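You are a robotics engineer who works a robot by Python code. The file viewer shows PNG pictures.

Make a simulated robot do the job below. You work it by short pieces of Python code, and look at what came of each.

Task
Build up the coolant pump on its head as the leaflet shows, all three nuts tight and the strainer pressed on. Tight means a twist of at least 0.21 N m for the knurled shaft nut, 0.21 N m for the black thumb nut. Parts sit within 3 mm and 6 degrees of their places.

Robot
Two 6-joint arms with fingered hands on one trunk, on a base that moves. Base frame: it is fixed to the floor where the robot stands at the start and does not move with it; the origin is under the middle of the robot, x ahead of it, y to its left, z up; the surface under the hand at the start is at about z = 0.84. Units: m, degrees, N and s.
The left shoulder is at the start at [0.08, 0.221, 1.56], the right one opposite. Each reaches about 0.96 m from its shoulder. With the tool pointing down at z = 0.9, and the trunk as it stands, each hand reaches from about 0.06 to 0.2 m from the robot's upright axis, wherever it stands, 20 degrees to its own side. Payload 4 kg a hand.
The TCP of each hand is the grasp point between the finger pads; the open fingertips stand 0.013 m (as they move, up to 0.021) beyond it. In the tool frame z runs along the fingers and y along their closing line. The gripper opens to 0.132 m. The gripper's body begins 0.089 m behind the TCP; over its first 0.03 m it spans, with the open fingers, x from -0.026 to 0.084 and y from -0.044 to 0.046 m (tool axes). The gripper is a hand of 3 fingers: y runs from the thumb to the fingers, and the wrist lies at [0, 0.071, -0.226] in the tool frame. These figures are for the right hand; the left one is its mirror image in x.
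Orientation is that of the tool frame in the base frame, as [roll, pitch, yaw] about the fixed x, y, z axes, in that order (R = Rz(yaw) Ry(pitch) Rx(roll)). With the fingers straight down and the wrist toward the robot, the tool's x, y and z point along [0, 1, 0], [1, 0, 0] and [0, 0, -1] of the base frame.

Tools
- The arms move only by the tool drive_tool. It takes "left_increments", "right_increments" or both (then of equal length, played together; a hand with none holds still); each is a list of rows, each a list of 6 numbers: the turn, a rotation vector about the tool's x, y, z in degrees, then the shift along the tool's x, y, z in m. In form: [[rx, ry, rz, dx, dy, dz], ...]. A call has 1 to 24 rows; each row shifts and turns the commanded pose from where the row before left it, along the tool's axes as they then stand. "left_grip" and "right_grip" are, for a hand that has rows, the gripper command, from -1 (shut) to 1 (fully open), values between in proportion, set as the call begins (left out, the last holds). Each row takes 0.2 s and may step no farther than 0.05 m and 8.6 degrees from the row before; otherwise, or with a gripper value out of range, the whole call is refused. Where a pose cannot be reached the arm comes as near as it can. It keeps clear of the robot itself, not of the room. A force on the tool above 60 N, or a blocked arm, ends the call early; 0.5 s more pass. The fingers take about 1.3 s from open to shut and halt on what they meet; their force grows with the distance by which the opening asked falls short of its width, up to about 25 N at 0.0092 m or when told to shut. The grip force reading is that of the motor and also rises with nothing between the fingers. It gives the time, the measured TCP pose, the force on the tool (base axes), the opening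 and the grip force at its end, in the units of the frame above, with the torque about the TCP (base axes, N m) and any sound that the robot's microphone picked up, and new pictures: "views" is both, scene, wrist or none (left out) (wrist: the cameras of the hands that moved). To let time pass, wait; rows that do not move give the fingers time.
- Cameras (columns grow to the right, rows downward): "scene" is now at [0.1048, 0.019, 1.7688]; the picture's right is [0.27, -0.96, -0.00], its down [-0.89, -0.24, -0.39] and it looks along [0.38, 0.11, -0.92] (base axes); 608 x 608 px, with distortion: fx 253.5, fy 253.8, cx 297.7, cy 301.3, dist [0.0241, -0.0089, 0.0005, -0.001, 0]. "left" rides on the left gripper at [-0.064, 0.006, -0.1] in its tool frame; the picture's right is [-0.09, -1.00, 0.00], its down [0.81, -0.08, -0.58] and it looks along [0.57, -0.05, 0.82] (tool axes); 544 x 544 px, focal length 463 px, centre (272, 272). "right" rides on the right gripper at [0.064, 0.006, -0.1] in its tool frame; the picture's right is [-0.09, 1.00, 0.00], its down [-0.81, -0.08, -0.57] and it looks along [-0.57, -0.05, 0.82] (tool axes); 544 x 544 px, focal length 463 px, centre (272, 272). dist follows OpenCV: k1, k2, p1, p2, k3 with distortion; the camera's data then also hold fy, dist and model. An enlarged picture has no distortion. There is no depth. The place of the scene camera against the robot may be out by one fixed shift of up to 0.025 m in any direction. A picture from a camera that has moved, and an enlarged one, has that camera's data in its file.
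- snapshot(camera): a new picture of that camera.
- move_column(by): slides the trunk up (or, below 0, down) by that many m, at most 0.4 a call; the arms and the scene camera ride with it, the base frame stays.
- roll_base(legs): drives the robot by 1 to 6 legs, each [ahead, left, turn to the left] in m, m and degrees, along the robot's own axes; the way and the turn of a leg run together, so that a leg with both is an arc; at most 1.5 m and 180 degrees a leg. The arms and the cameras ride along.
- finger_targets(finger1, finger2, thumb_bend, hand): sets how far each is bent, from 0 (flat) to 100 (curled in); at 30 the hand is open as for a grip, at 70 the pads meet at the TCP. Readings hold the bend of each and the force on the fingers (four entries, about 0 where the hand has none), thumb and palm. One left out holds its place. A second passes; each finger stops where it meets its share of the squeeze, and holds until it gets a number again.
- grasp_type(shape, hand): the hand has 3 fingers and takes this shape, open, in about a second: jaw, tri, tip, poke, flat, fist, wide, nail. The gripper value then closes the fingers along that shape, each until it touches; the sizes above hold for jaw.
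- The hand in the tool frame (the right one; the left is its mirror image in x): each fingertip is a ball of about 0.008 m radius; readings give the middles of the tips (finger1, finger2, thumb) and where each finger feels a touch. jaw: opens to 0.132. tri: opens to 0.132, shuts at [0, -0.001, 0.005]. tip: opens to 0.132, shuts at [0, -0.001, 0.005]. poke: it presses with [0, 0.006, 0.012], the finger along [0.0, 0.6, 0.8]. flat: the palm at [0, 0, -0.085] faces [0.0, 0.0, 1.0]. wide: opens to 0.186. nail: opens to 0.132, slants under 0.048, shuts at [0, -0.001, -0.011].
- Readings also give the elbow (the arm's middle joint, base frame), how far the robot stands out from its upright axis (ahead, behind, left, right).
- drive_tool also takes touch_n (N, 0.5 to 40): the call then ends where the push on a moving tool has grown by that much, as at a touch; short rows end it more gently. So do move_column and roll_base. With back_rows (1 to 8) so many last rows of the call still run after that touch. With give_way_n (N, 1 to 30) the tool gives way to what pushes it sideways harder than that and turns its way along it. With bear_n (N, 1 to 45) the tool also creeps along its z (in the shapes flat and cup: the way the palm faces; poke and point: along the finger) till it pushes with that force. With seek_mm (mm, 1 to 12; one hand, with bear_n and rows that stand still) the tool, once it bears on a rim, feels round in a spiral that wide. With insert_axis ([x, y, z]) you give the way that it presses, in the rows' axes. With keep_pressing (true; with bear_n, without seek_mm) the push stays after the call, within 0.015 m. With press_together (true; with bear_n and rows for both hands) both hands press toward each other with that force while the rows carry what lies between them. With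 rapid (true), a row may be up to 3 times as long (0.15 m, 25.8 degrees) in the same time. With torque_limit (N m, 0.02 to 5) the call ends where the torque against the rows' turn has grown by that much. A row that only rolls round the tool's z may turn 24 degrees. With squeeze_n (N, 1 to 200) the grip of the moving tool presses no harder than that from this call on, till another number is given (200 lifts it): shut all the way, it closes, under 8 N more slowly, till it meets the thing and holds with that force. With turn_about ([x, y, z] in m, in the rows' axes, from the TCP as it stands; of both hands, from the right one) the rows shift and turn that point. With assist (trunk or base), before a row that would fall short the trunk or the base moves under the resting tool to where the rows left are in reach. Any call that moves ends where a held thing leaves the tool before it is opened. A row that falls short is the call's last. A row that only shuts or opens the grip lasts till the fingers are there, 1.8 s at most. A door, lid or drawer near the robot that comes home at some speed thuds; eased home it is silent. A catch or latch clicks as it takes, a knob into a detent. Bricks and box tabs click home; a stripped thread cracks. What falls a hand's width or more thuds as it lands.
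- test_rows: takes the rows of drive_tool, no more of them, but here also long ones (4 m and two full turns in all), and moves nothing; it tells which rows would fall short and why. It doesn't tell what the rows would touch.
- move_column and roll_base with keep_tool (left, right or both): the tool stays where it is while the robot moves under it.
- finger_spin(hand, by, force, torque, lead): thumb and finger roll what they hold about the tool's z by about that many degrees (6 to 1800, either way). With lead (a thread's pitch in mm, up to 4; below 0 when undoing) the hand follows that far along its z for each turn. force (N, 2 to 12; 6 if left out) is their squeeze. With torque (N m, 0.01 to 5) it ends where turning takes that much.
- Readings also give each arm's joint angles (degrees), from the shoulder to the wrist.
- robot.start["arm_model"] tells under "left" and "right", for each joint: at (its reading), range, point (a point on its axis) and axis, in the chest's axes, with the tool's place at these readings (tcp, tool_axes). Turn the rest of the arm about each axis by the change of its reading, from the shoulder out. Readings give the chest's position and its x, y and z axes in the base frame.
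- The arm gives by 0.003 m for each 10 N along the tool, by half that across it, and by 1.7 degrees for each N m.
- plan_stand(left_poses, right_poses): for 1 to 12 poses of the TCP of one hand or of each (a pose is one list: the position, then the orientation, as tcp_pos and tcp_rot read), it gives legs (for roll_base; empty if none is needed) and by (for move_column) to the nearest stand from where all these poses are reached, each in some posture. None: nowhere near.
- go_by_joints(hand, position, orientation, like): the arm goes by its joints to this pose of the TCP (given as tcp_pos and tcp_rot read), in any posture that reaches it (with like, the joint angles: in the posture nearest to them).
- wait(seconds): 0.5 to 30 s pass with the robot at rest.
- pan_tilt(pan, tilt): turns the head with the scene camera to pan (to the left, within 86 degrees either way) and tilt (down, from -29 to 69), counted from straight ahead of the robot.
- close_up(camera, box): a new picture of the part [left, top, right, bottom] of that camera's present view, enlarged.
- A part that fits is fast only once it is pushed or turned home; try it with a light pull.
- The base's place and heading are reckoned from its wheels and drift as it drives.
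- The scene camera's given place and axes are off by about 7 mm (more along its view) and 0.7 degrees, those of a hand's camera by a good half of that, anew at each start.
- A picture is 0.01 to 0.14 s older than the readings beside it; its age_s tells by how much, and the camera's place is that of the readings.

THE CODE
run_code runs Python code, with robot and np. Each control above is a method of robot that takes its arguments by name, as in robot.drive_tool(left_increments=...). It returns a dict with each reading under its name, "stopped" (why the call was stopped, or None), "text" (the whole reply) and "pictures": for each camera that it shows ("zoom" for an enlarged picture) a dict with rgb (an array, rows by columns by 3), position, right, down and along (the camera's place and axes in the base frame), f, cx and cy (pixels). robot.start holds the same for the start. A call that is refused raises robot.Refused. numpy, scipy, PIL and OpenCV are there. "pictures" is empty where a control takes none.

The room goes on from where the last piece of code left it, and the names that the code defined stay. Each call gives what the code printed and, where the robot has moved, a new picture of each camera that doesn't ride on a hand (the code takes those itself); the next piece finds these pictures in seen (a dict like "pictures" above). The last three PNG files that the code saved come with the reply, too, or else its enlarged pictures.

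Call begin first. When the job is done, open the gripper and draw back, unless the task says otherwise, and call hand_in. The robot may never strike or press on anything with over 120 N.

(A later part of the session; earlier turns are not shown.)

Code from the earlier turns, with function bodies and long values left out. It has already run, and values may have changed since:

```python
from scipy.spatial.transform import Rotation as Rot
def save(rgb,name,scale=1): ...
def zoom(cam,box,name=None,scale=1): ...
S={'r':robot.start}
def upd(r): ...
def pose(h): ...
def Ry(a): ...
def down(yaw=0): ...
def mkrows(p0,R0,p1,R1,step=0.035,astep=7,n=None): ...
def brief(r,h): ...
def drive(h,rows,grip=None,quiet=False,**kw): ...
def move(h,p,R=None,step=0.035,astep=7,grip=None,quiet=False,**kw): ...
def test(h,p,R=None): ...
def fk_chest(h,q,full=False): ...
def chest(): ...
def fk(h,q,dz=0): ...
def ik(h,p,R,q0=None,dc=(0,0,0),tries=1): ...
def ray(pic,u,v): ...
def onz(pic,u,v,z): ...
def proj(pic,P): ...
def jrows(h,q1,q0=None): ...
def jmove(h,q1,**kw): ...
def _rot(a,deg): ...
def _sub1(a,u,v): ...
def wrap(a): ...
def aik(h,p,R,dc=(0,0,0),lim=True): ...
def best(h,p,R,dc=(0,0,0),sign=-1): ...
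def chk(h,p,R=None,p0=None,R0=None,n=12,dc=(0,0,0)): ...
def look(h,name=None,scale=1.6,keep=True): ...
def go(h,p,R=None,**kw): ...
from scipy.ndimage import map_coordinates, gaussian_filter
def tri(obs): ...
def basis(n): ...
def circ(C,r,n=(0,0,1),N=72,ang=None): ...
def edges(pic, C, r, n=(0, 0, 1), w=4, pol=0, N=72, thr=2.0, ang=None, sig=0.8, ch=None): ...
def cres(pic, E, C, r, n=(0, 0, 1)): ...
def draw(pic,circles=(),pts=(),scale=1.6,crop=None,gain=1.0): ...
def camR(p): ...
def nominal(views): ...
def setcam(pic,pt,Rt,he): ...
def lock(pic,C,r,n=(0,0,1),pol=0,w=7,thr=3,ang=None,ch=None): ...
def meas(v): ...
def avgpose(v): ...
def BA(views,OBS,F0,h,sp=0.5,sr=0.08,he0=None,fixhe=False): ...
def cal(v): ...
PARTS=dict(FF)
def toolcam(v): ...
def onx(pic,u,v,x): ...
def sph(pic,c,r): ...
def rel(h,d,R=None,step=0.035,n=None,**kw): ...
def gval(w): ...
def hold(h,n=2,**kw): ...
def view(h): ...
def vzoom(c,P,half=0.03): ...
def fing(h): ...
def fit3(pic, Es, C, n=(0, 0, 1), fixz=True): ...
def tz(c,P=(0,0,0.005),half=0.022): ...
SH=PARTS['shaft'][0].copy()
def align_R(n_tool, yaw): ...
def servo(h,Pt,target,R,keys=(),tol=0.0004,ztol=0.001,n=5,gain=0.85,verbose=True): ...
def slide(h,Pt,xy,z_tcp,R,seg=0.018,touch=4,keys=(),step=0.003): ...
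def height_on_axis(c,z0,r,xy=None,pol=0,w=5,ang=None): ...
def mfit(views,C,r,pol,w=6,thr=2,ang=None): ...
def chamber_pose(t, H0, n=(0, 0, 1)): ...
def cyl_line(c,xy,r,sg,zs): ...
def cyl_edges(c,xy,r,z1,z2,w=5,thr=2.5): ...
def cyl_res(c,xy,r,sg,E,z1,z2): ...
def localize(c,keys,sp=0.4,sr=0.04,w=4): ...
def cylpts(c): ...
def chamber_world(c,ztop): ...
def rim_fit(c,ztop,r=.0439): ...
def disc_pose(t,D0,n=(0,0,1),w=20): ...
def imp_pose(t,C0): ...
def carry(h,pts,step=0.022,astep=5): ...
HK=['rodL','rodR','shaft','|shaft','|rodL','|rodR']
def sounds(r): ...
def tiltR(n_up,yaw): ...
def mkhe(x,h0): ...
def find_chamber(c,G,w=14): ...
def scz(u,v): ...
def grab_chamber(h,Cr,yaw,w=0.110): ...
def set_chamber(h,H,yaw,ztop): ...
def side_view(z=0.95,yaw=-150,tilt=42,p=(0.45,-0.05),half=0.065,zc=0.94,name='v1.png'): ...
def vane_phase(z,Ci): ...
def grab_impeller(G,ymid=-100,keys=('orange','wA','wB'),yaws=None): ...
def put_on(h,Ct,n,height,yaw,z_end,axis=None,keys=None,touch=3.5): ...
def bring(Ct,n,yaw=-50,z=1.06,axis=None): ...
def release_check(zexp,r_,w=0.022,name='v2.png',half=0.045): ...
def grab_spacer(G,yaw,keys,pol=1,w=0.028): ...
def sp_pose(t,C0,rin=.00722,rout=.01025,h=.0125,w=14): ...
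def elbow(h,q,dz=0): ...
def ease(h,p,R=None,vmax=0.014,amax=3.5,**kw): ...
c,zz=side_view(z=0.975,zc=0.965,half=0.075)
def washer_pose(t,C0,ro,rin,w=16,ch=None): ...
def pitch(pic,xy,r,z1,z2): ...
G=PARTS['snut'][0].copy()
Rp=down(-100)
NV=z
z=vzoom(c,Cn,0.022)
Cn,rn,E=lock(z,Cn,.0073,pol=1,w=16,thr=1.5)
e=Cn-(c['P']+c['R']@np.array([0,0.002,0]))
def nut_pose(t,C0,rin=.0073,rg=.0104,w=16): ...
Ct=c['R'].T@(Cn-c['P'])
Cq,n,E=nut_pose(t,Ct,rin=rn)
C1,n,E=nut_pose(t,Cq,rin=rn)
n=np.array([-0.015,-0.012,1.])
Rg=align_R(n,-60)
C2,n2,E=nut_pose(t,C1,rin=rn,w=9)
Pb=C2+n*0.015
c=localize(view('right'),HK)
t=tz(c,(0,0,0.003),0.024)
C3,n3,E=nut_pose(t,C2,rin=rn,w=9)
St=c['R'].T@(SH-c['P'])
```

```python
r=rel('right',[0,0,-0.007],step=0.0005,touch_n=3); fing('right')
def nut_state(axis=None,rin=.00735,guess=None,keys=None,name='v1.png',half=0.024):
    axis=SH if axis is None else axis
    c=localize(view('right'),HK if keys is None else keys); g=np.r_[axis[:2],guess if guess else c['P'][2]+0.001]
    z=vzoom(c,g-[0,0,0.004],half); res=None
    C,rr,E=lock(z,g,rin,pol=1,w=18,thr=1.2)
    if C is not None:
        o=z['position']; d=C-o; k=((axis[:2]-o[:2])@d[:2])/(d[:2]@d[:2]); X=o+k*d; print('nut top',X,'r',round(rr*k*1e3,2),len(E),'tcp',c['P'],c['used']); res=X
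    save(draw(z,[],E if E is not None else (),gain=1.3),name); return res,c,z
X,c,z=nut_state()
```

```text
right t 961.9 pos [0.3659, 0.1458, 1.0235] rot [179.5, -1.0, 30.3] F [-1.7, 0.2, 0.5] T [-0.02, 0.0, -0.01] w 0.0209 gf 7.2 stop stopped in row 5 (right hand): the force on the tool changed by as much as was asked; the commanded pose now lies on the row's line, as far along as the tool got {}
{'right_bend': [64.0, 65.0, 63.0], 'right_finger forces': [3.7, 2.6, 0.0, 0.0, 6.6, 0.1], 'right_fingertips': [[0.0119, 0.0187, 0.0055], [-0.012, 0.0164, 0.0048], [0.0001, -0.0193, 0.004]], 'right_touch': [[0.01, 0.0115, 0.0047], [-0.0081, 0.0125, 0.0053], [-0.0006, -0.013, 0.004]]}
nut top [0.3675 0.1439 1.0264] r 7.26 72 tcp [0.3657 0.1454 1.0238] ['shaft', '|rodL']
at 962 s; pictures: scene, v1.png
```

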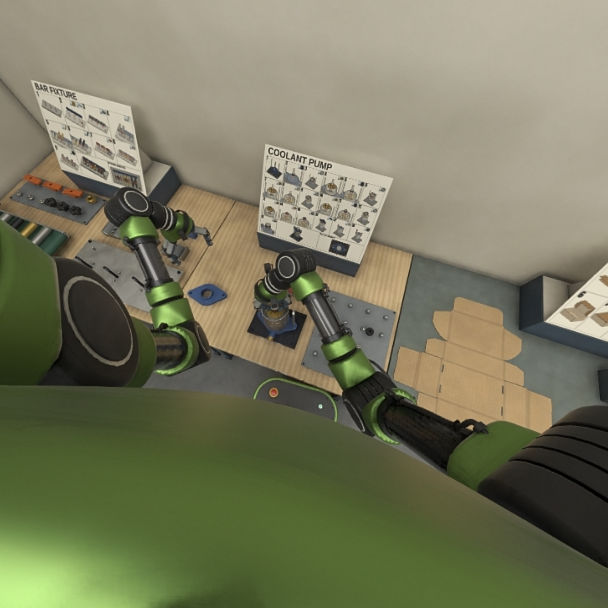

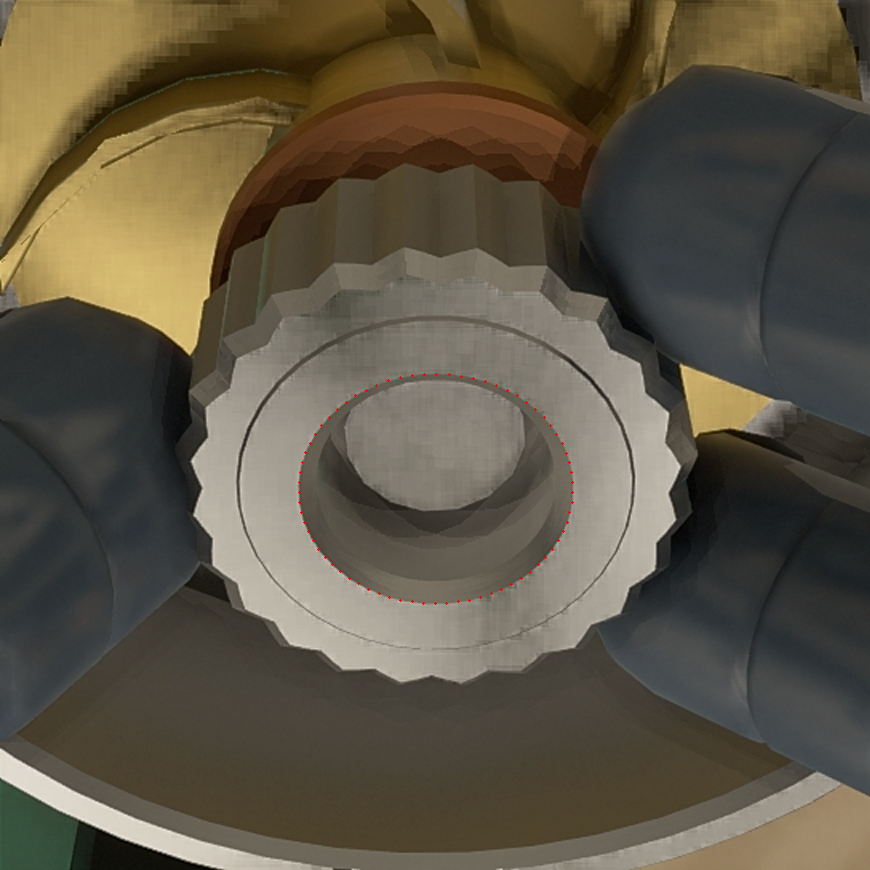

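```python
def tail(r,n=4): print('\n'.join(r['text'].split('\n')[-n:]))
r=hold('right',4,bear_n=2.5)
r=upd(robot.finger_spin(hand='right',by=360,force=6,torque=0.1,lead=1.75)); brief(r,'right'); tail(r); fing('right')
print([k for k in r if not k.startswith(('left','right'))])
X,c,z=nut_state()
```

```text
right t 963.3 pos [0.3659, 0.1458, 1.0232] rot [179.5, -1.0, 30.3] F [-1.4, 1.1, 2.2] T [-0.02, -0.02, -0.05] w 0.0209 gf 7.1 stop None {}
right t 1019.6 pos [0.3651, 0.145, 1.023] rot [179.7, -0.7, 1.1] F [-0.4, 0.1, 0.5] T [-0.01, 0.03, 0.01] w 0.0313 gf 0.0 stop None {}
chest axes: [[1.0, 0.0, -0.0017], [0.0, 1.0, -0.0012], [0.0017, 0.0012, 1.0]]
head pan, tilt: [15.4, 66.7]
fingers rolled: 360.0
strokes: 8
{'right_bend': [61.0, 60.0, 60.0], 'right_finger forces': [0.0, 0.0, 0.0, 0.0, 0.0, 0.0], 'right_fingertips': [[0.012, 0.0225, 0.0045], [-0.0119, 0.0244, 0.0065], [0.0, -0.025, 0.004]]}
['stopped', 'text', 'time_s', 'trunk travel left (down, up)', 'robot x, y, heading', 'stands out', 'chest position', 'chest axes', 'head pan, tilt', 'fingers rolled', 'strokes', 'pictures']
nut top [0.3675 0.1438 1.025 ] r 7.24 72 tcp [0.3667 0.1446 1.0221] ['shaft', '|rodL']
at 1020 s; pictures: scene, v1.png
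```

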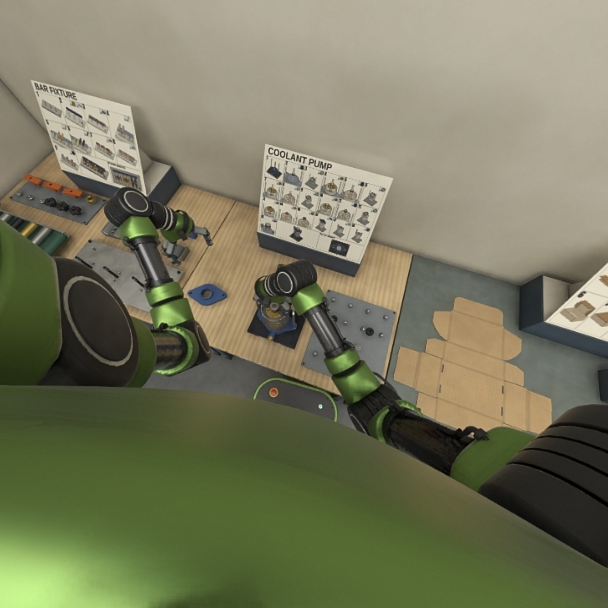

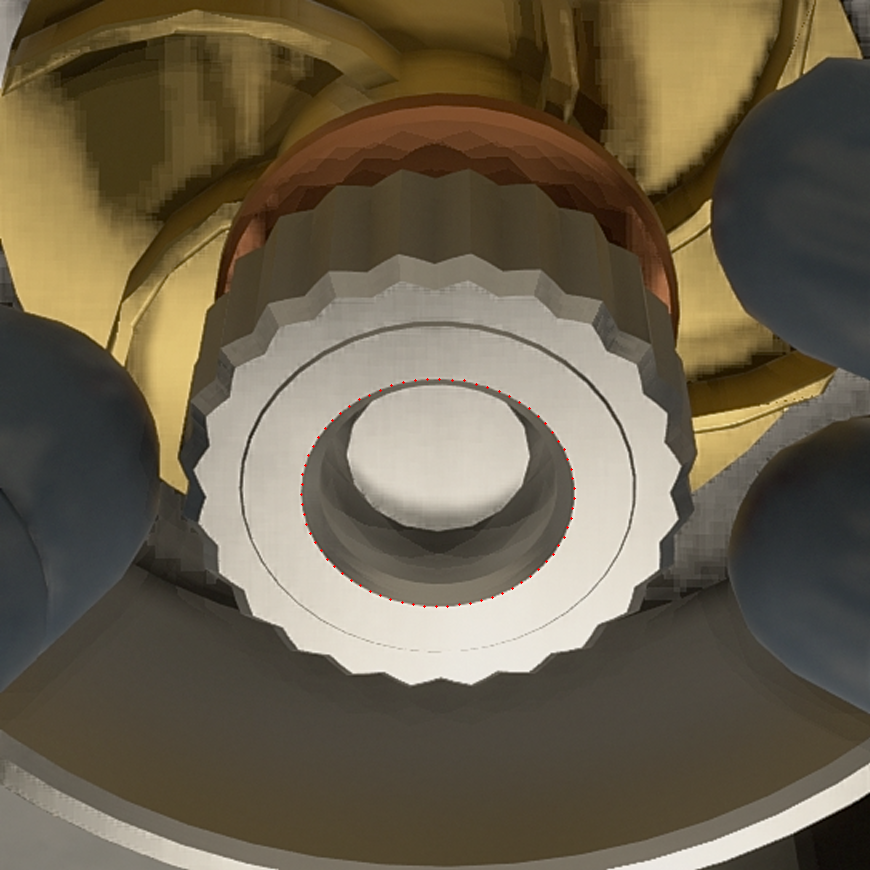

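```python
r=upd(robot.finger_spin(hand='right',by=900,force=6,torque=0.1,lead=1.75)); brief(r,'right'); tail(r,5); fing('right')
X,c,z=nut_state()
```

```text
right t 1083.2 pos [0.367, 0.1444, 1.0202] rot [179.3, 0.2, -8.6] F [-0.5, 0.0, 0.6] T [0.01, -0.01, -0.04] w 0.0289 gf 0.0 stop None {}
chest position: [0.0025, 0.0021, 1.5589]
chest axes: [[1.0, 0.0, -0.0017], [0.0, 1.0, -0.0012], [0.0017, 0.0012, 1.0]]
head pan, tilt: [15.4, 66.7]
fingers rolled: 360.0
strokes: 8
{'right_bend': [61.0, 61.0, 61.0], 'right_finger forces': [0.0, 0.0, 0.1, 0.1, 0.0, 0.1], 'right_fingertips': [[0.012, 0.0225, 0.0045], [-0.012, 0.0224, 0.0058], [0.0005, -0.024, 0.0043]]}
nut top [0.3675 0.1437 1.0229] r 7.24 72 tcp [0.3677 0.1448 1.0201] ['shaft', '|rodL', '|rodR']
at 1084 s; pictures: scene, v1.png
```

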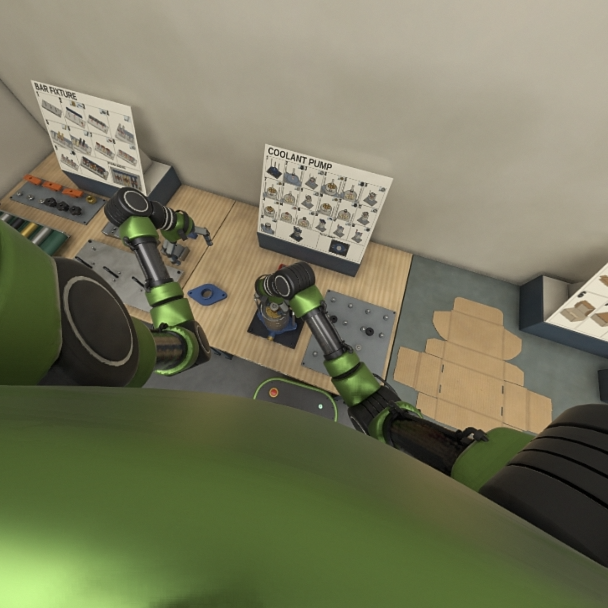

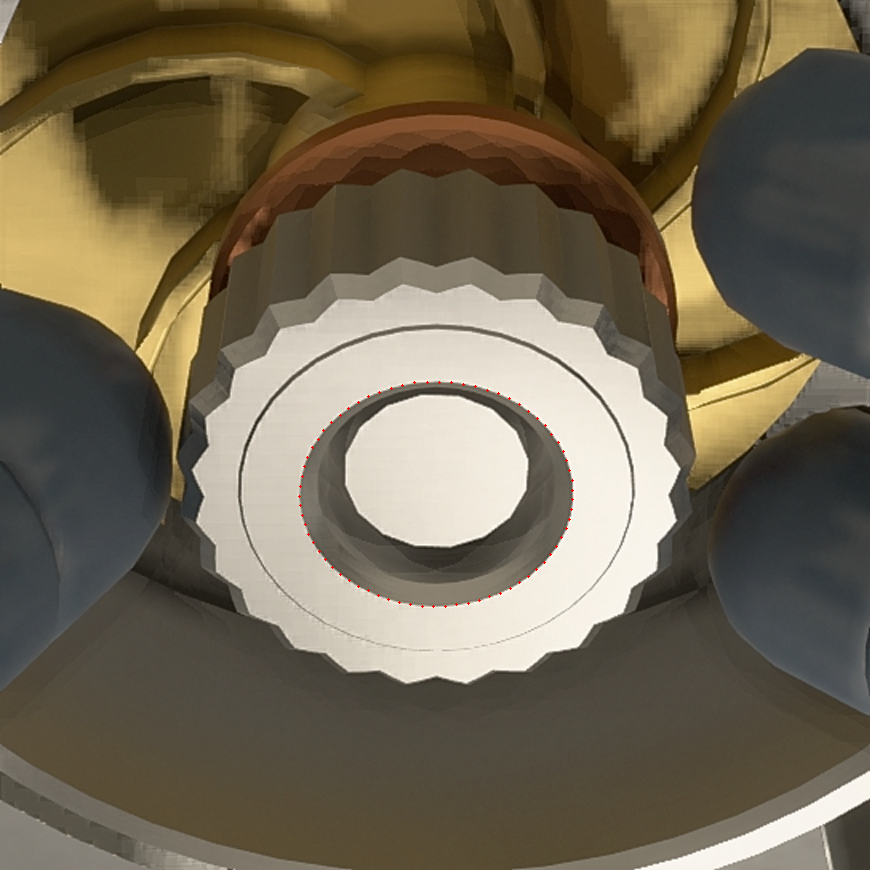

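```python
print([l for l in r['text'].split('\n') if not l.startswith(('left','right_'))])
r=upd(robot.finger_spin(hand='right',by=360,force=6,torque=0.1,lead=1.75)); brief(r,'right'); tail(r,5); fing('right')
X,c,z=nut_state()
```

```text
['time_s: 1083.2', 'trunk travel left (down, up): [-0.812, 0.028]', 'robot x, y, heading: [-0.0041, -0.0009, 0.0]', 'stands out: [0.527, 0.29, 0.554, 0.32]', 'chest position: [0.0025, 0.0021, 1.5589]', 'chest axes: [[1.0, 0.0, -0.0017], [0.0, 1.0, -0.0012], [0.0017, 0.0012, 1.0]]', 'head pan, tilt: [15.4, 66.7]', 'fingers rolled: 360.0', 'strokes: 8']
right t 1156.4 pos [0.3686, 0.1447, 1.0183] rot [178.8, 1.4, 37.3] F [1.5, -0.5, 0.5] T [-0.04, 0.03, 0.01] w 0.0294 gf 0.2 stop the twist at the wrist rose to the torque asked for {}
chest axes: [[1.0, 0.0, -0.0019], [0.0, 1.0, -0.0013], [0.0019, 0.0013, 1.0]]
head pan, tilt: [15.4, 66.7]
fingers rolled: 284.0
strokes: 9
stopped: the twist at the wrist rose to the torque asked for
{'right_bend': [61.0, 61.0, 61.0], 'right_finger forces': [0.0, 0.1, 0.0, 0.1, 0.1, 0.0], 'right_fingertips': [[0.012, 0.0225, 0.0045], [-0.012, 0.0224, 0.0058], [0.0005, -0.024, 0.0043]]}
nut top [0.3676 0.1438 1.0217] r 7.25 72 tcp [0.3685 0.1444 1.0181] ['shaft', '|rodL']
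at 1157 s; pictures: scene, v1.png
```

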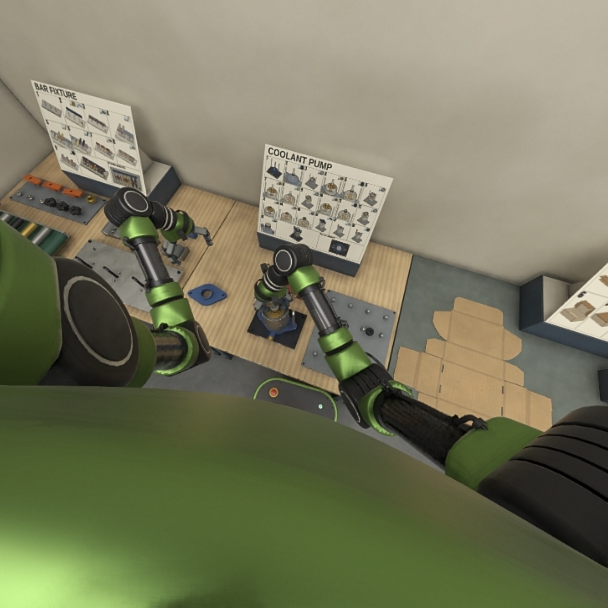

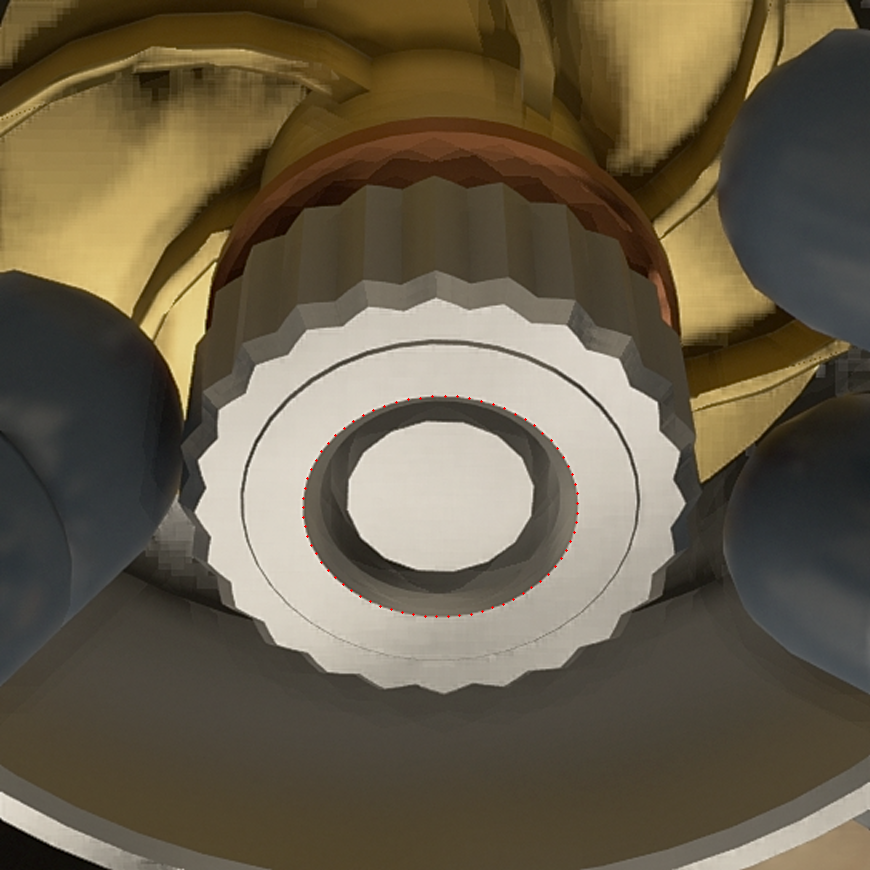

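```python
def tq(h='right',n=4):
    T=[];F=[]
    for i in range(n):
        r=upd(robot.wait(seconds=0.5)); T.append(r[h+'_wrist_torque']); F.append(r[h+'_contact_force'])
    return np.mean(T,0),np.mean(F,0),np.std(T,0)
def knurl(z,C,r,N=24):
    g=gaussian_filter(z['rgb'].astype(float).mean(2),1.0); A=np.arange(0,360,0.5); U=proj(z,circ(C,r,ang=A))
    t=(U-proj(z,C)); az=np.degrees(np.arctan2(t[:,1],t[:,0])); m=(np.abs(az+100)<35)
    v=map_coordinates(g,[U[:,1]-.5,U[:,0]-.5],order=1)[m]; v=v-v.mean(); a=np.radians(A[m])
    w=np.sum(v*np.exp(1j*N*a)); return np.degrees(np.angle(w))/N
Pn=np.array([0,0.002,-0.0015])
hold('right',2,grip=gval(0.033),quiet=True)
c=servo('right',Pn,np.r_[SH[:2],1.0217],down(-48),HK,tol=0.0006,n=4)
T0,F0,sd=tq(); print('free',T0,F0,sd)
r=hold('right',2,grip=-1,squeeze_n=24,quiet=True); r=hold('right',3); fing('right')
T1,F1,sd=tq(); print('gripped',T1,F1,sd)
def tighten(Pn,T0,goal=0.32,maxdeg=40,step=2.0,h='right'):
    tot=0
    while tot<maxdeg:
        r=drive(h,[[0,0,step/2,0,0,0]]*2,quiet=True,turn_about=[float(x) for x in Pn]); tot+=step
        T,F,sd=tq(h,3); tz_=T[2]-T0[2]
        print('  turned',tot,'yaw',round(r[h+'_tcp_rot'][2]-90,1),'Tz',round(tz_,3),'Txy',T[:2].round(2),'F',F.round(1),'w',r[h+'_gripper_width'],'gf',r[h+'_gripper_force'],r['stopped'],sounds(r))
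        if tz_>=goal or r['stopped']: break
        if tz_>0.2: step=min(step,1.0)
    return tz_
tz_=tighten(Pn,T0,goal=0.32,maxdeg=24)
```

```text
err mm [-2.21  0.91  1.89] ang 5.03 ['rodR', 'shaft', '|rodL'] [0.15 0.2  0.32]
 err mm [ 0.5  -0.34  0.5 ] ang 0.2 ['rodL', 'rodR', 'shaft', '|rodL'] [-0.13  0.08  0.12]
 err mm [ 0.08 -0.14  0.21] ang 0.2 ['rodL', 'rodR', 'shaft', '|rodL'] [-0.15  0.08  0.1 ]
free [ 0.01    0.015  -0.0175] [-0.125  0.375 -0.225] [0.02   0.015  0.0179]
right t 1164.9 pos [0.3665, 0.1455, 1.0188] rot [179.9, -0.3, 42.0] F [-1.9, -0.2, 0.8] T [-0.03, -0.01, 0.04] w 0.0197 gf 24.0 stop None {}
{'right_bend': [65.0, 65.0, 64.0], 'right_finger forces': [11.1, 11.5, 0.1, 0.0, 22.7, 0.0], 'right_fingertips': [[0.0119, 0.017, 0.0045], [-0.0118, 0.0164, 0.005], [0.0004, -0.0177, 0.0027]], 'right_touch': [[0.0083, 0.0133, 0.0054], [-0.0084, 0.0123, 0.0052], [0.0011, -0.0123, 0.0034]]}
gripped [-0.0275 -0.0125  0.06  ] [-2.375  0.525 -0.075] [0.0083 0.0043 0.0071]
  turned 2.0 yaw -49.2 Tz 0.071 Txy [-0.03  0.  ] F [-3.7  1.6  0. ] w 0.0197 gf 24.4 None []
  turned 4.0 yaw -51.6 Tz 0.084 Txy [-0.03  0.  ] F [-2.6  0.6 -0.1] w 0.0197 gf 23.6 None []
  turned 6.0 yaw -53.9 Tz 0.061 Txy [-0.04 -0.  ] F [-2.5  1.   0.1] w 0.0197 gf 24.4 None []
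  turned 8.0 yaw -55.2 Tz 0.074 Txy [0.01 0.04] F [-2.8  3.4  0.2] w 0.0197 gf 24.0 None []
  turned 10.0 yaw -57.7 Tz 0.078 Txy [0.01 0.02] F [-2.3  1.6  0.3] w 0.0199 gf 23.9 None []
  turned 12.0 yaw -59.4 Tz 0.074 Txy [-0.01  0.04] F [-2.8  0.4  0.3] w 0.0199 gf 23.8 None []
  turned 14.0 yaw -61.4 Tz 0.084 Txy [-0.01  0.01] F [-1.6  0.6  0.1] w 0.0199 gf 23.6 None []
  turned 16.0 yaw -63.7 Tz 0.071 Txy [-0.03  0.03] F [-2.4  1.   0. ] w 0.0198 gf 24.1 None []
  turned 18.0 yaw -65.3 Tz 0.058 Txy [-0.01  0.03] F [-1.5  1.5 -1. ] w 0.0198 gf 24.2 None []
  turned 20.0 yaw -67.4 Tz 0.068 Txy [0.   0.02] F [-1.4  0.2 -0.4] w 0.0198 gf 24.0 None []
  turned 22.0 yaw -69.3 Tz 0.084 Txy [-0.02 -0.  ] F [0.8 1.2 0. ] w 0.0198 gf 23.8 None []
  turned 24.0 yaw -71.7 Tz 0.074 Txy [-0.01  0.02] F [-1.8  0.8 -2.2] w 0.0198 gf 24.0 None []
at 1195 s; pictures: scene
```

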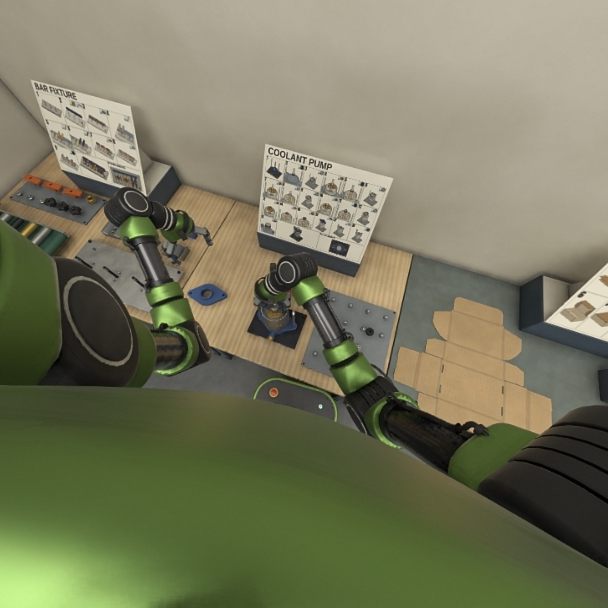

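```python
def yaw_now(h='right'): return wrap(S['r'][h+'_tcp_rot'][2]-90)
def tighten(Pn,goal=0.32,yaw_end=-112,h='right',T0=0.0):
    tz_=0
    while yaw_now(h)>yaw_end+1:
        step=5 if tz_<0.115 else (2 if tz_<0.22 else 1.2); step=min(step,yaw_now(h)-yaw_end)
        r=drive(h,[[0,0,step/2,0,0,0]]*2,quiet=True,turn_about=[float(x) for x in Pn])
        T,F,sd=tq(h,2 if tz_<0.115 else 3); tz_=T[2]-T0
        print('  yaw',round(yaw_now(h),1),'Tz',round(tz_,3),'Txy',T[:2].round(2),'F',F.round(1),'gf',r[h+'_gripper_force'],r['stopped'] or '',sounds(r) or '')
        if tz_>=goal or r['stopped']: break
    return tz_
tz_=tighten(Pn)
X,c,z=nut_state()
```

```text
yaw -76.6 Tz 0.045 Txy [0.   0.02] F [ 0.4  1.1 -0.9] gf 23.9  
  yaw -81.7 Tz 0.085 Txy [0.   0.01] F [ 0.   1.  -3.1] gf 24.1  
  yaw -86.7 Tz 0.105 Txy [0.02 0.02] F [-0.8 -0.2 -0.6] gf 23.8  
  yaw -91.8 Tz 0.075 Txy [0.03 0.  ] F [-1.2  1.  -2.4] gf 24.3  
  yaw -96.7 Tz 0.075 Txy [0.02 0.02] F [-1.6  1.4 -2.7] gf 24.1  
  yaw -101.7 Tz 0.08 Txy [0.02 0.01] F [-0.8  1.5 -3.4] gf 24.6  
  yaw -106.6 Tz 0.08 Txy [ 0.01 -0.02] F [ 1.8  1.9 -2.2] gf 24.3  
  yaw -111.7 Tz 0.095 Txy [ 0.01 -0.02] F [-1.   0.8 -0. ] gf 23.9  
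nut top [0.3676 0.1438 1.0215] r 7.27 72 tcp [0.3697 0.1457 1.0199] ['shaft', '|shaft', '|rodR']
at 1211 s; pictures: scene, v1.png
```

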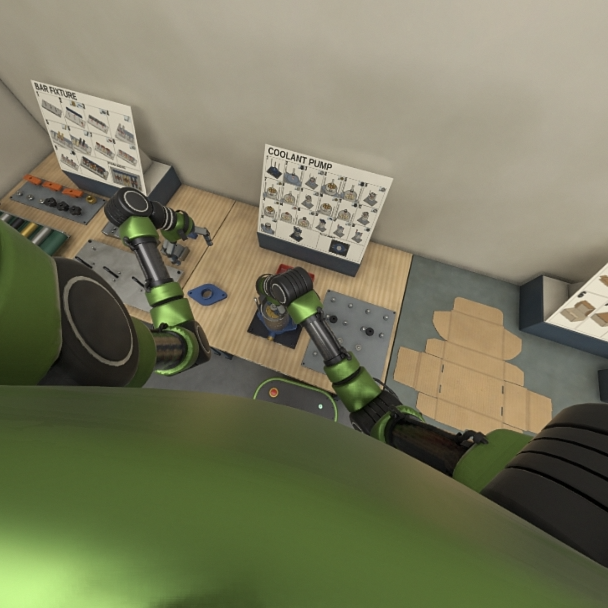

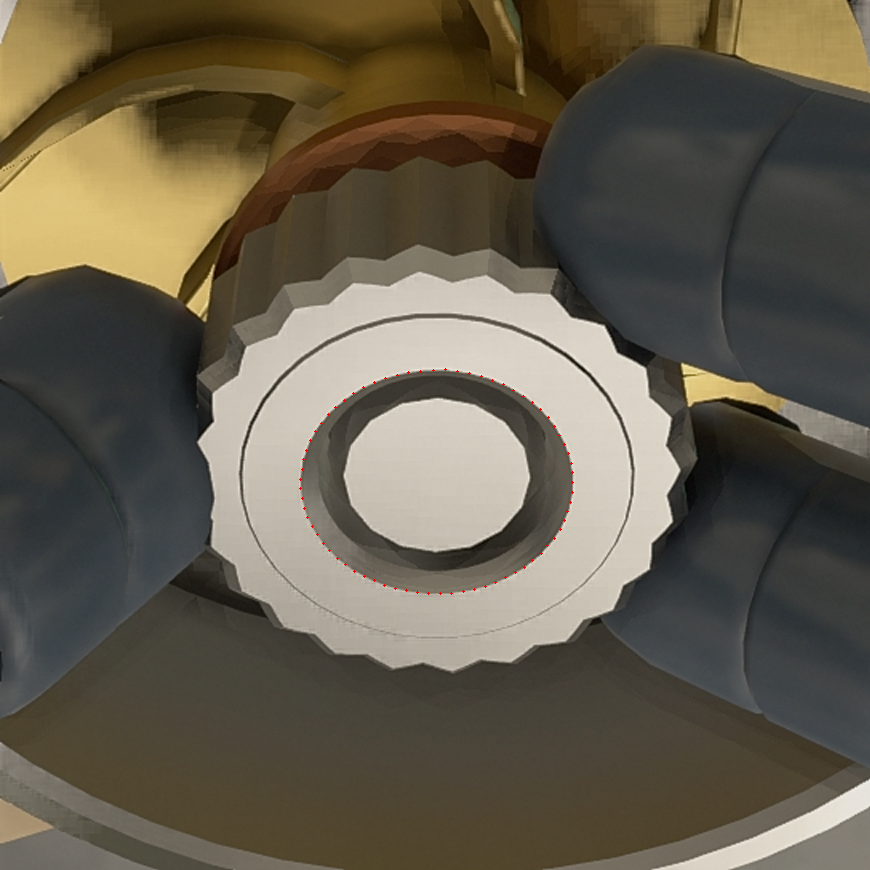

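```python
def regrip(top,yaw=-42,w=0.033,Pn=Pn,keys=None,sq=24):
    h='right'
    hold(h,2,grip=gval(w),quiet=True)
    p0,R0=pose(h); Rn=down(yaw); rv=np.degrees(Rot.from_matrix(R0.T@Rn).as_rotvec()); k=int(np.ceil(np.linalg.norm(rv)/6))
    r=drive(h,[[float(x) for x in rv/k]+[0,0,0]]*k,quiet=True,turn_about=[float(x) for x in Pn])
    c=servo(h,Pn,top,Rn,HK if keys is None else keys,tol=0.0006,n=3,verbose=False)
    print(' regrip err',((top-c['P']-c['R']@Pn)*1e3).round(2),'free Tz',round(tq(h,2)[0][2],3))
    hold(h,2,grip=-1,squeeze_n=sq,quiet=True); r=hold(h,2,quiet=True)
for k in range(2):
    regrip(np.r_[SH[:2],1.0213])
    tz_=tighten(Pn)
    if tz_>=0.32: break
X,c,z=nut_state()
```

```text
regrip err [-0.1  -0.29 -0.58] free Tz -0.01
  yaw -46.7 Tz 0.11 Txy [-0.05 -0.01] F [-1.   2.  -0.3] gf 23.9  
  yaw -51.7 Tz 0.09 Txy [-0.02 -0.  ] F [-0.7  1.6 -0.2] gf 24.1  
  yaw -56.8 Tz 0.105 Txy [-0.    0.04] F [-0.8  3.6  0.2] gf 23.8  
  yaw -61.9 Tz 0.085 Txy [-0.03  0.  ] F [-0.   2.8  0.2] gf 24.6  
  yaw -66.8 Tz 0.075 Txy [0.02 0.01] F [ 2.8  3.1 -0.3] gf 23.7  
  yaw -71.7 Tz 0.115 Txy [-0.    0.02] F [2.2 2.6 0. ] gf 24.1  
  yaw -76.7 Tz 0.09 Txy [0.   0.02] F [2.1 2.8 0.2] gf 24.2  
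  yaw -81.8 Tz 0.11 Txy [0.02 0.02] F [1.8 1.9 0.1] gf 24.2  
  yaw -86.7 Tz 0.135 Txy [-0.02  0.02] F [1.9 1.8 0.2] gf 24.5  
  yaw -89.0 Tz 0.097 Txy [0.01 0.  ] F [ 3.9  2.5 -0. ] gf 23.8  
  yaw -93.7 Tz 0.13 Txy [0.01 0.  ] F [1.6 1.6 0.2] gf 24.3  
  yaw -96.1 Tz 0.097 Txy [0.03 0.01] F [2.1 3.  0.3] gf 23.7  
  yaw -100.7 Tz 0.135 Txy [ 0.02 -0.02] F [1.8 1.6 0. ] gf 24.2  
  yaw -103.1 Tz 0.103 Txy [ 0.02 -0.  ] F [2.  2.5 0.1] gf 23.3  
  yaw -107.7 Tz 0.12 Txy [-0.   -0.02] F [ 2.2 -0.9 -0.1] gf 23.5  
  yaw -109.9 Tz 0.093 Txy [ 0.02 -0.  ] F [ 3.   1.7 -0.6] gf 24.4  
  yaw -111.6 Tz 0.09 Txy [ 0.02 -0.  ] F [ 3.   1.  -0.3] gf 23.7  
 regrip err [ 0.11 -0.15 -0.84] free Tz 0.025
  yaw -47.4 Tz 0.07 Txy [-0.03 -0.02] F [-0.1  2.6  0. ] gf 23.6  
  yaw -51.9 Tz 0.095 Txy [ 0.   -0.02] F [1.1 2.4 1. ] gf 24.0  
  yaw -56.9 Tz 0.14 Txy [ 0.02 -0.01] F [2.8 3.  0.4] gf 24.0  
  yaw -59.0 Tz 0.137 Txy [-0.02 -0.03] F [1.9 2.6 0.1] gf 24.0  
  yaw -60.9 Tz 0.177 Txy [ 0.02 -0.03] F [ 3.3  1.9 -0.1] gf 23.8  
  yaw -62.8 Tz 0.22 Txy [-0.01 -0.02] F [ 4.4  2.8 -0.5] gf 23.6  
  yaw -63.7 Tz 0.257 Txy [ 0.   -0.03] F [ 4.4  3.  -0.3] gf 24.3  
  yaw -65.0 Tz 0.273 Txy [ 0.02 -0.03] F [ 4.2  1.6 -0.3] gf 24.1  
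  yaw -66.4 Tz 0.277 Txy [-0.01 -0.02] F [ 4.2  2.4 -0.3] gf 23.6  
  yaw -67.4 Tz 0.28 Txy [ 0.01 -0.03] F [ 4.5  2.  -0.6] gf 24.1  
  yaw -68.9 Tz 0.307 Txy [ 0.   -0.03] F [ 4.8  2.3 -0.3] gf 24.3  
  yaw -69.9 Tz 0.317 Txy [ 0.   -0.04] F [ 4.7  2.2 -0.3] gf 24.2  
  yaw -71.1 Tz 0.327 Txy [-0.01 -0.05] F [ 2.7  1.8 -0.1] gf 23.3  
nut top [0.3676 0.1436 1.0212] r 7.26 72 tcp [0.3682 0.1461 1.0194] ['shaft', '|rodL']
at 1289 s; pictures: scene, v1.png
```

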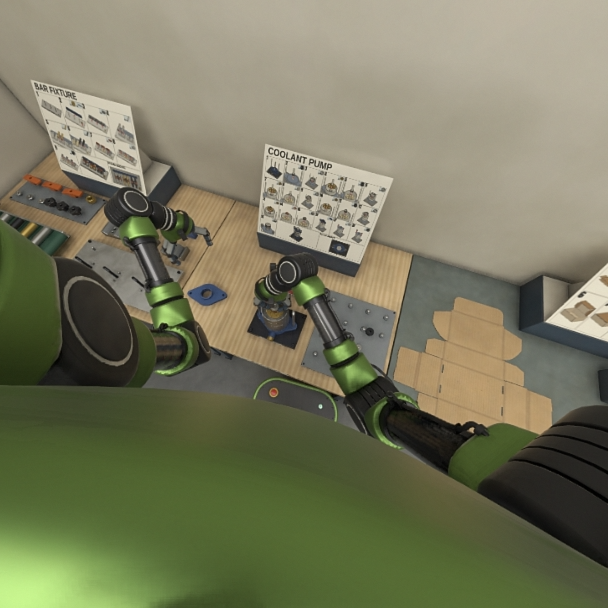

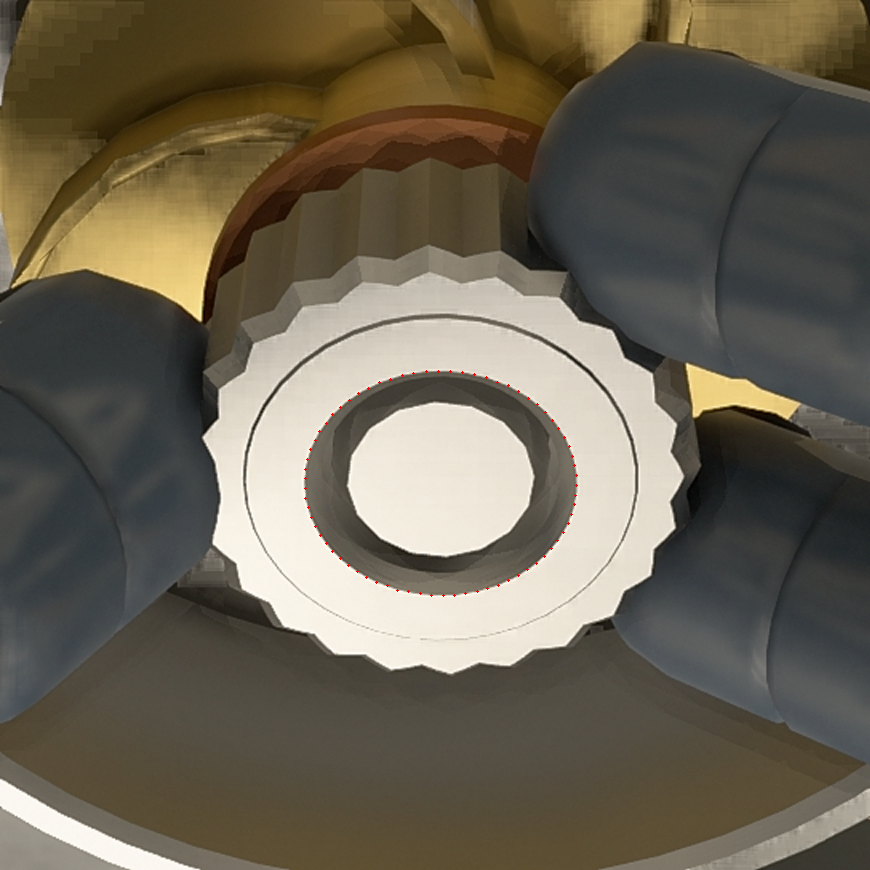

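```python
print(pose('right'))
r=hold('right',3,grip=gval(0.036))
print(fing('right'))
r=rel('right',[0,0,0.02],step=0.005)
r=rel('right',[0,0,0.04],step=0.01)
print(pose('right'))
import inspect
```

```text
(array([0.368 , 0.145 , 1.0205]), array([[ 0.9461,  0.3239,  0.0038],
       [ 0.3239, -0.9461,  0.005 ],
       [ 0.0052, -0.0035, -1.    ]]))
right t 1290.8 pos [0.3666, 0.1463, 1.0193] rot [-179.7, -0.4, 18.5] F [0.7, -0.7, 0.0] T [0.04, -0.01, 0.02] w 0.0363 gf 0.1 stop None {}
{'right_bend': [59.0, 59.0, 59.0], 'right_finger forces': [0.0, 0.0, 0.1, 0.0, 0.0, 0.1], 'right_fingertips': [[0.0114, 0.0259, 0.0044], [-0.0119, 0.0262, 0.0046], [0.0004, -0.0273, 0.0041]]}
None
right t 1292.3 pos [0.3661, 0.1443, 1.0406] rot [-179.7, -0.4, 18.5] F [0.6, -0.6, -0.6] T [-0.02, -0.01, -0.03] w 0.0363 gf 0.0 stop None {}
right t 1293.7 pos [0.3665, 0.1448, 1.0793] rot [-179.7, -0.4, 18.5] F [-0.1, 0.2, 0.7] T [0.02, 0.06, 0.01] w 0.0363 gf 0.0 stop None {}
(array([0.3665, 0.1448, 1.0793]), array([[ 0.9483,  0.3173,  0.005 ],
       [ 0.3173, -0.9483,  0.0072],
       [ 0.007 , -0.0052, -1.    ]]))
at 1294 s; pictures: scene
```

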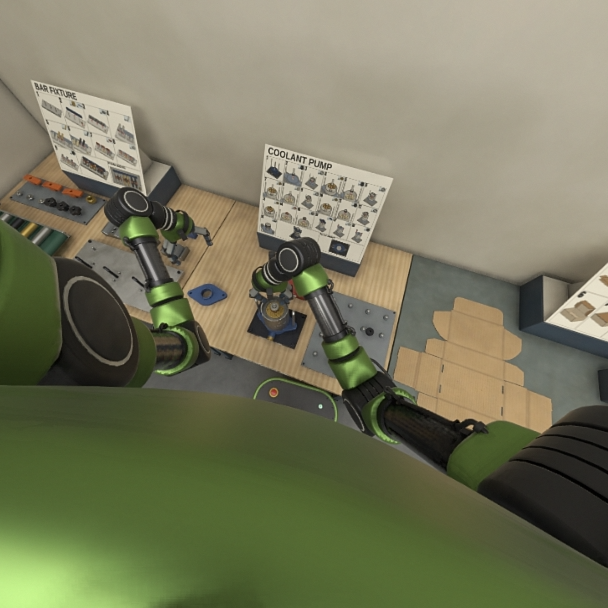

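```python
cl=view('left'); save(cl['rgb'],'v1.png')
z1=zoom('scene',[170,260,250,330],'v2.png',1)
cr=view('right'); save(cr['rgb'],'v3.png')
print(pose('left'))
```

```text
(array([0.4592, 0.4425, 1.0708]), array([[-0.6428, -0.766 , -0.0036],
       [-0.766 ,  0.6428, -0.0016],
       [ 0.0035,  0.0017, -1.    ]]))
at 1295 s; pictures: scene, v1.png, v2.png, v3.png
```

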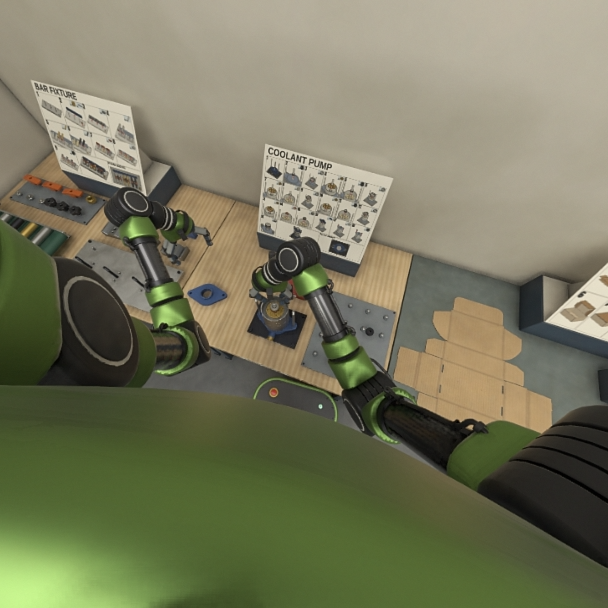

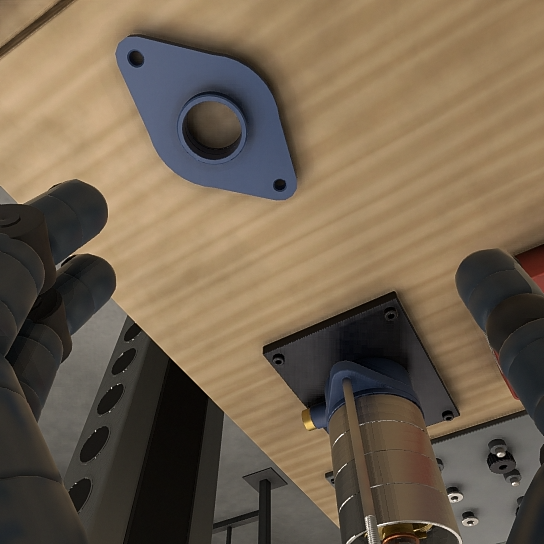

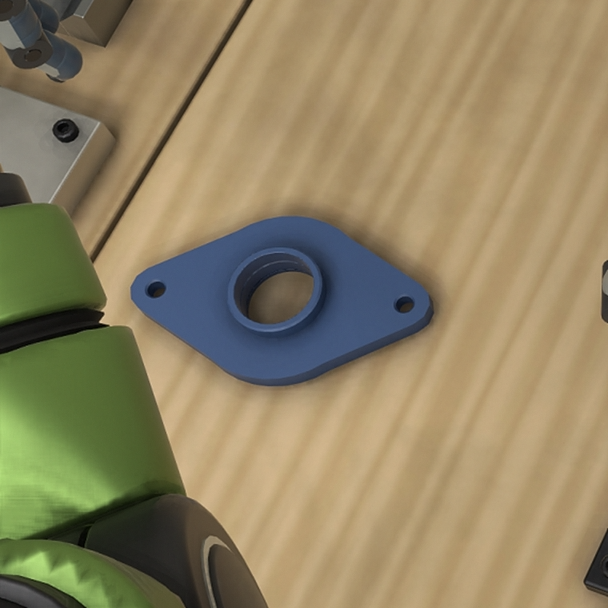

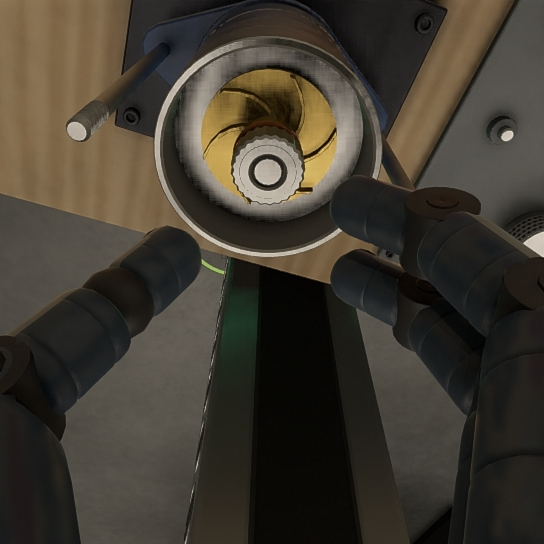

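```python
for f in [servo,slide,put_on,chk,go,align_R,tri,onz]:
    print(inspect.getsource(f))
for u in [(135.5,59),(280,185),(212,128)]:
    print(onz(cl,*u,0.85),onz(cl,*u,0.86))
go('right',[0.37,0.145,1.12],None,quiet=True)
print(chk('right',[0.40,-0.10,1.10],down(-70)))
go('right',[0.40,-0.10,1.10],down(-70))
```

```text
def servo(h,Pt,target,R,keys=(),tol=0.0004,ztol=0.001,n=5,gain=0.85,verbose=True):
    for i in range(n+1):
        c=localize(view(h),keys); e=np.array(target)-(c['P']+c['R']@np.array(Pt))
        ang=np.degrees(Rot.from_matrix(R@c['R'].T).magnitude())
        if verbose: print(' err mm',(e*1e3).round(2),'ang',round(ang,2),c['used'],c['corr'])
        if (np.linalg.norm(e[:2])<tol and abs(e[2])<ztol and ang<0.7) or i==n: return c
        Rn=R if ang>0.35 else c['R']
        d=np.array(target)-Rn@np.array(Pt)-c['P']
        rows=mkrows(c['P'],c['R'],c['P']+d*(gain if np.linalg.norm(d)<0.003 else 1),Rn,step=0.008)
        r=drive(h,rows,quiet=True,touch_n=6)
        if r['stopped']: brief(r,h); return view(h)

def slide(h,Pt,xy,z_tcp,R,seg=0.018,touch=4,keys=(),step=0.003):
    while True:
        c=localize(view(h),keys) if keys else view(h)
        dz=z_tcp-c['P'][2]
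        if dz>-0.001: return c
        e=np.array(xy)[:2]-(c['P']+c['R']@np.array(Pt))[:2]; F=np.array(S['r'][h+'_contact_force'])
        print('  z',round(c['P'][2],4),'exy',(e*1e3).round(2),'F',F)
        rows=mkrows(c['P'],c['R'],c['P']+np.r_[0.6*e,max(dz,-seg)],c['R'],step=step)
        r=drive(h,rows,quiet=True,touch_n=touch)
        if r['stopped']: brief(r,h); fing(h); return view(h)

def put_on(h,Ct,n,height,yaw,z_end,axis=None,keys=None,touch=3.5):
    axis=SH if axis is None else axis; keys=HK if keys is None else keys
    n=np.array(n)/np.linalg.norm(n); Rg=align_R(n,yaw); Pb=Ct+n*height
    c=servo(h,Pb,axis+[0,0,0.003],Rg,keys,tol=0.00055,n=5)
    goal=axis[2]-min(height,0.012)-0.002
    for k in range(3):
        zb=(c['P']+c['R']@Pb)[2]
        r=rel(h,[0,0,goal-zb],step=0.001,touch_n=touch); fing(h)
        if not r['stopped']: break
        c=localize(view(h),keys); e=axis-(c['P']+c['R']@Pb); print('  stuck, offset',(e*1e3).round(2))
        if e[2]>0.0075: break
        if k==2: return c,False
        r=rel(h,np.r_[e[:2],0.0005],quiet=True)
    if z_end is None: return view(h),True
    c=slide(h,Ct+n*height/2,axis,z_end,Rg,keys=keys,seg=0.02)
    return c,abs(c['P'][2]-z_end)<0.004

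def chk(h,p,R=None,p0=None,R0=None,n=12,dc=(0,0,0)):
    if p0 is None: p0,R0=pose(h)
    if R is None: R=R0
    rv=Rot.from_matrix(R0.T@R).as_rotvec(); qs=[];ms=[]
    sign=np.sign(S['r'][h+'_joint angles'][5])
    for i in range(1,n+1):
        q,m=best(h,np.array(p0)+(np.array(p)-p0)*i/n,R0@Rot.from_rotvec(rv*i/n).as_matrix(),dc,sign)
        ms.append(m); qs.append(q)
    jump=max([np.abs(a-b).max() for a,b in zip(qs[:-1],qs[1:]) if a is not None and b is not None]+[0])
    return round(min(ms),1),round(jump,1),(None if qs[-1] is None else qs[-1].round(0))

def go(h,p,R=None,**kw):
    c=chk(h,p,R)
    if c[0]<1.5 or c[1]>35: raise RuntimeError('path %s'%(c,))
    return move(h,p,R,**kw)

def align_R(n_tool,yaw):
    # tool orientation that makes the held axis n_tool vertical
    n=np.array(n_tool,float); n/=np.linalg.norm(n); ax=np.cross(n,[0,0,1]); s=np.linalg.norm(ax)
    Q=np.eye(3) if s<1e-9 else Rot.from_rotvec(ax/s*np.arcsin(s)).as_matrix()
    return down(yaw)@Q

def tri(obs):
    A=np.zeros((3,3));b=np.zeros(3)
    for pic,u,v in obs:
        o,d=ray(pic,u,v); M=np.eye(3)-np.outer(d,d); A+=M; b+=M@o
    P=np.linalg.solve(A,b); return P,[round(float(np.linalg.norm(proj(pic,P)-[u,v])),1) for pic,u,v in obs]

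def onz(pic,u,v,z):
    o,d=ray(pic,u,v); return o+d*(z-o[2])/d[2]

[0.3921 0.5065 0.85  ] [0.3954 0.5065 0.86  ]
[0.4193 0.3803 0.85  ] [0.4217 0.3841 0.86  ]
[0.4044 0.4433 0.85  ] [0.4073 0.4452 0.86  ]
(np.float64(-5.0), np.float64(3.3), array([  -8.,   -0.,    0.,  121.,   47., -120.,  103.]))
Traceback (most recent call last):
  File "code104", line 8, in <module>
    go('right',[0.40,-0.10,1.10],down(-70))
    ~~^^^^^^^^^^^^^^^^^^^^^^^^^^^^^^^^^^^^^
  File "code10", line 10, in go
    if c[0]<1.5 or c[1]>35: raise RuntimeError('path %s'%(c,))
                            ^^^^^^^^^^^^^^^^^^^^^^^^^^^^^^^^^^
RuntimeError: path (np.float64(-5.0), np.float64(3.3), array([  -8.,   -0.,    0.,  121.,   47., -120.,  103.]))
at 1296 s; pictures: scene
```

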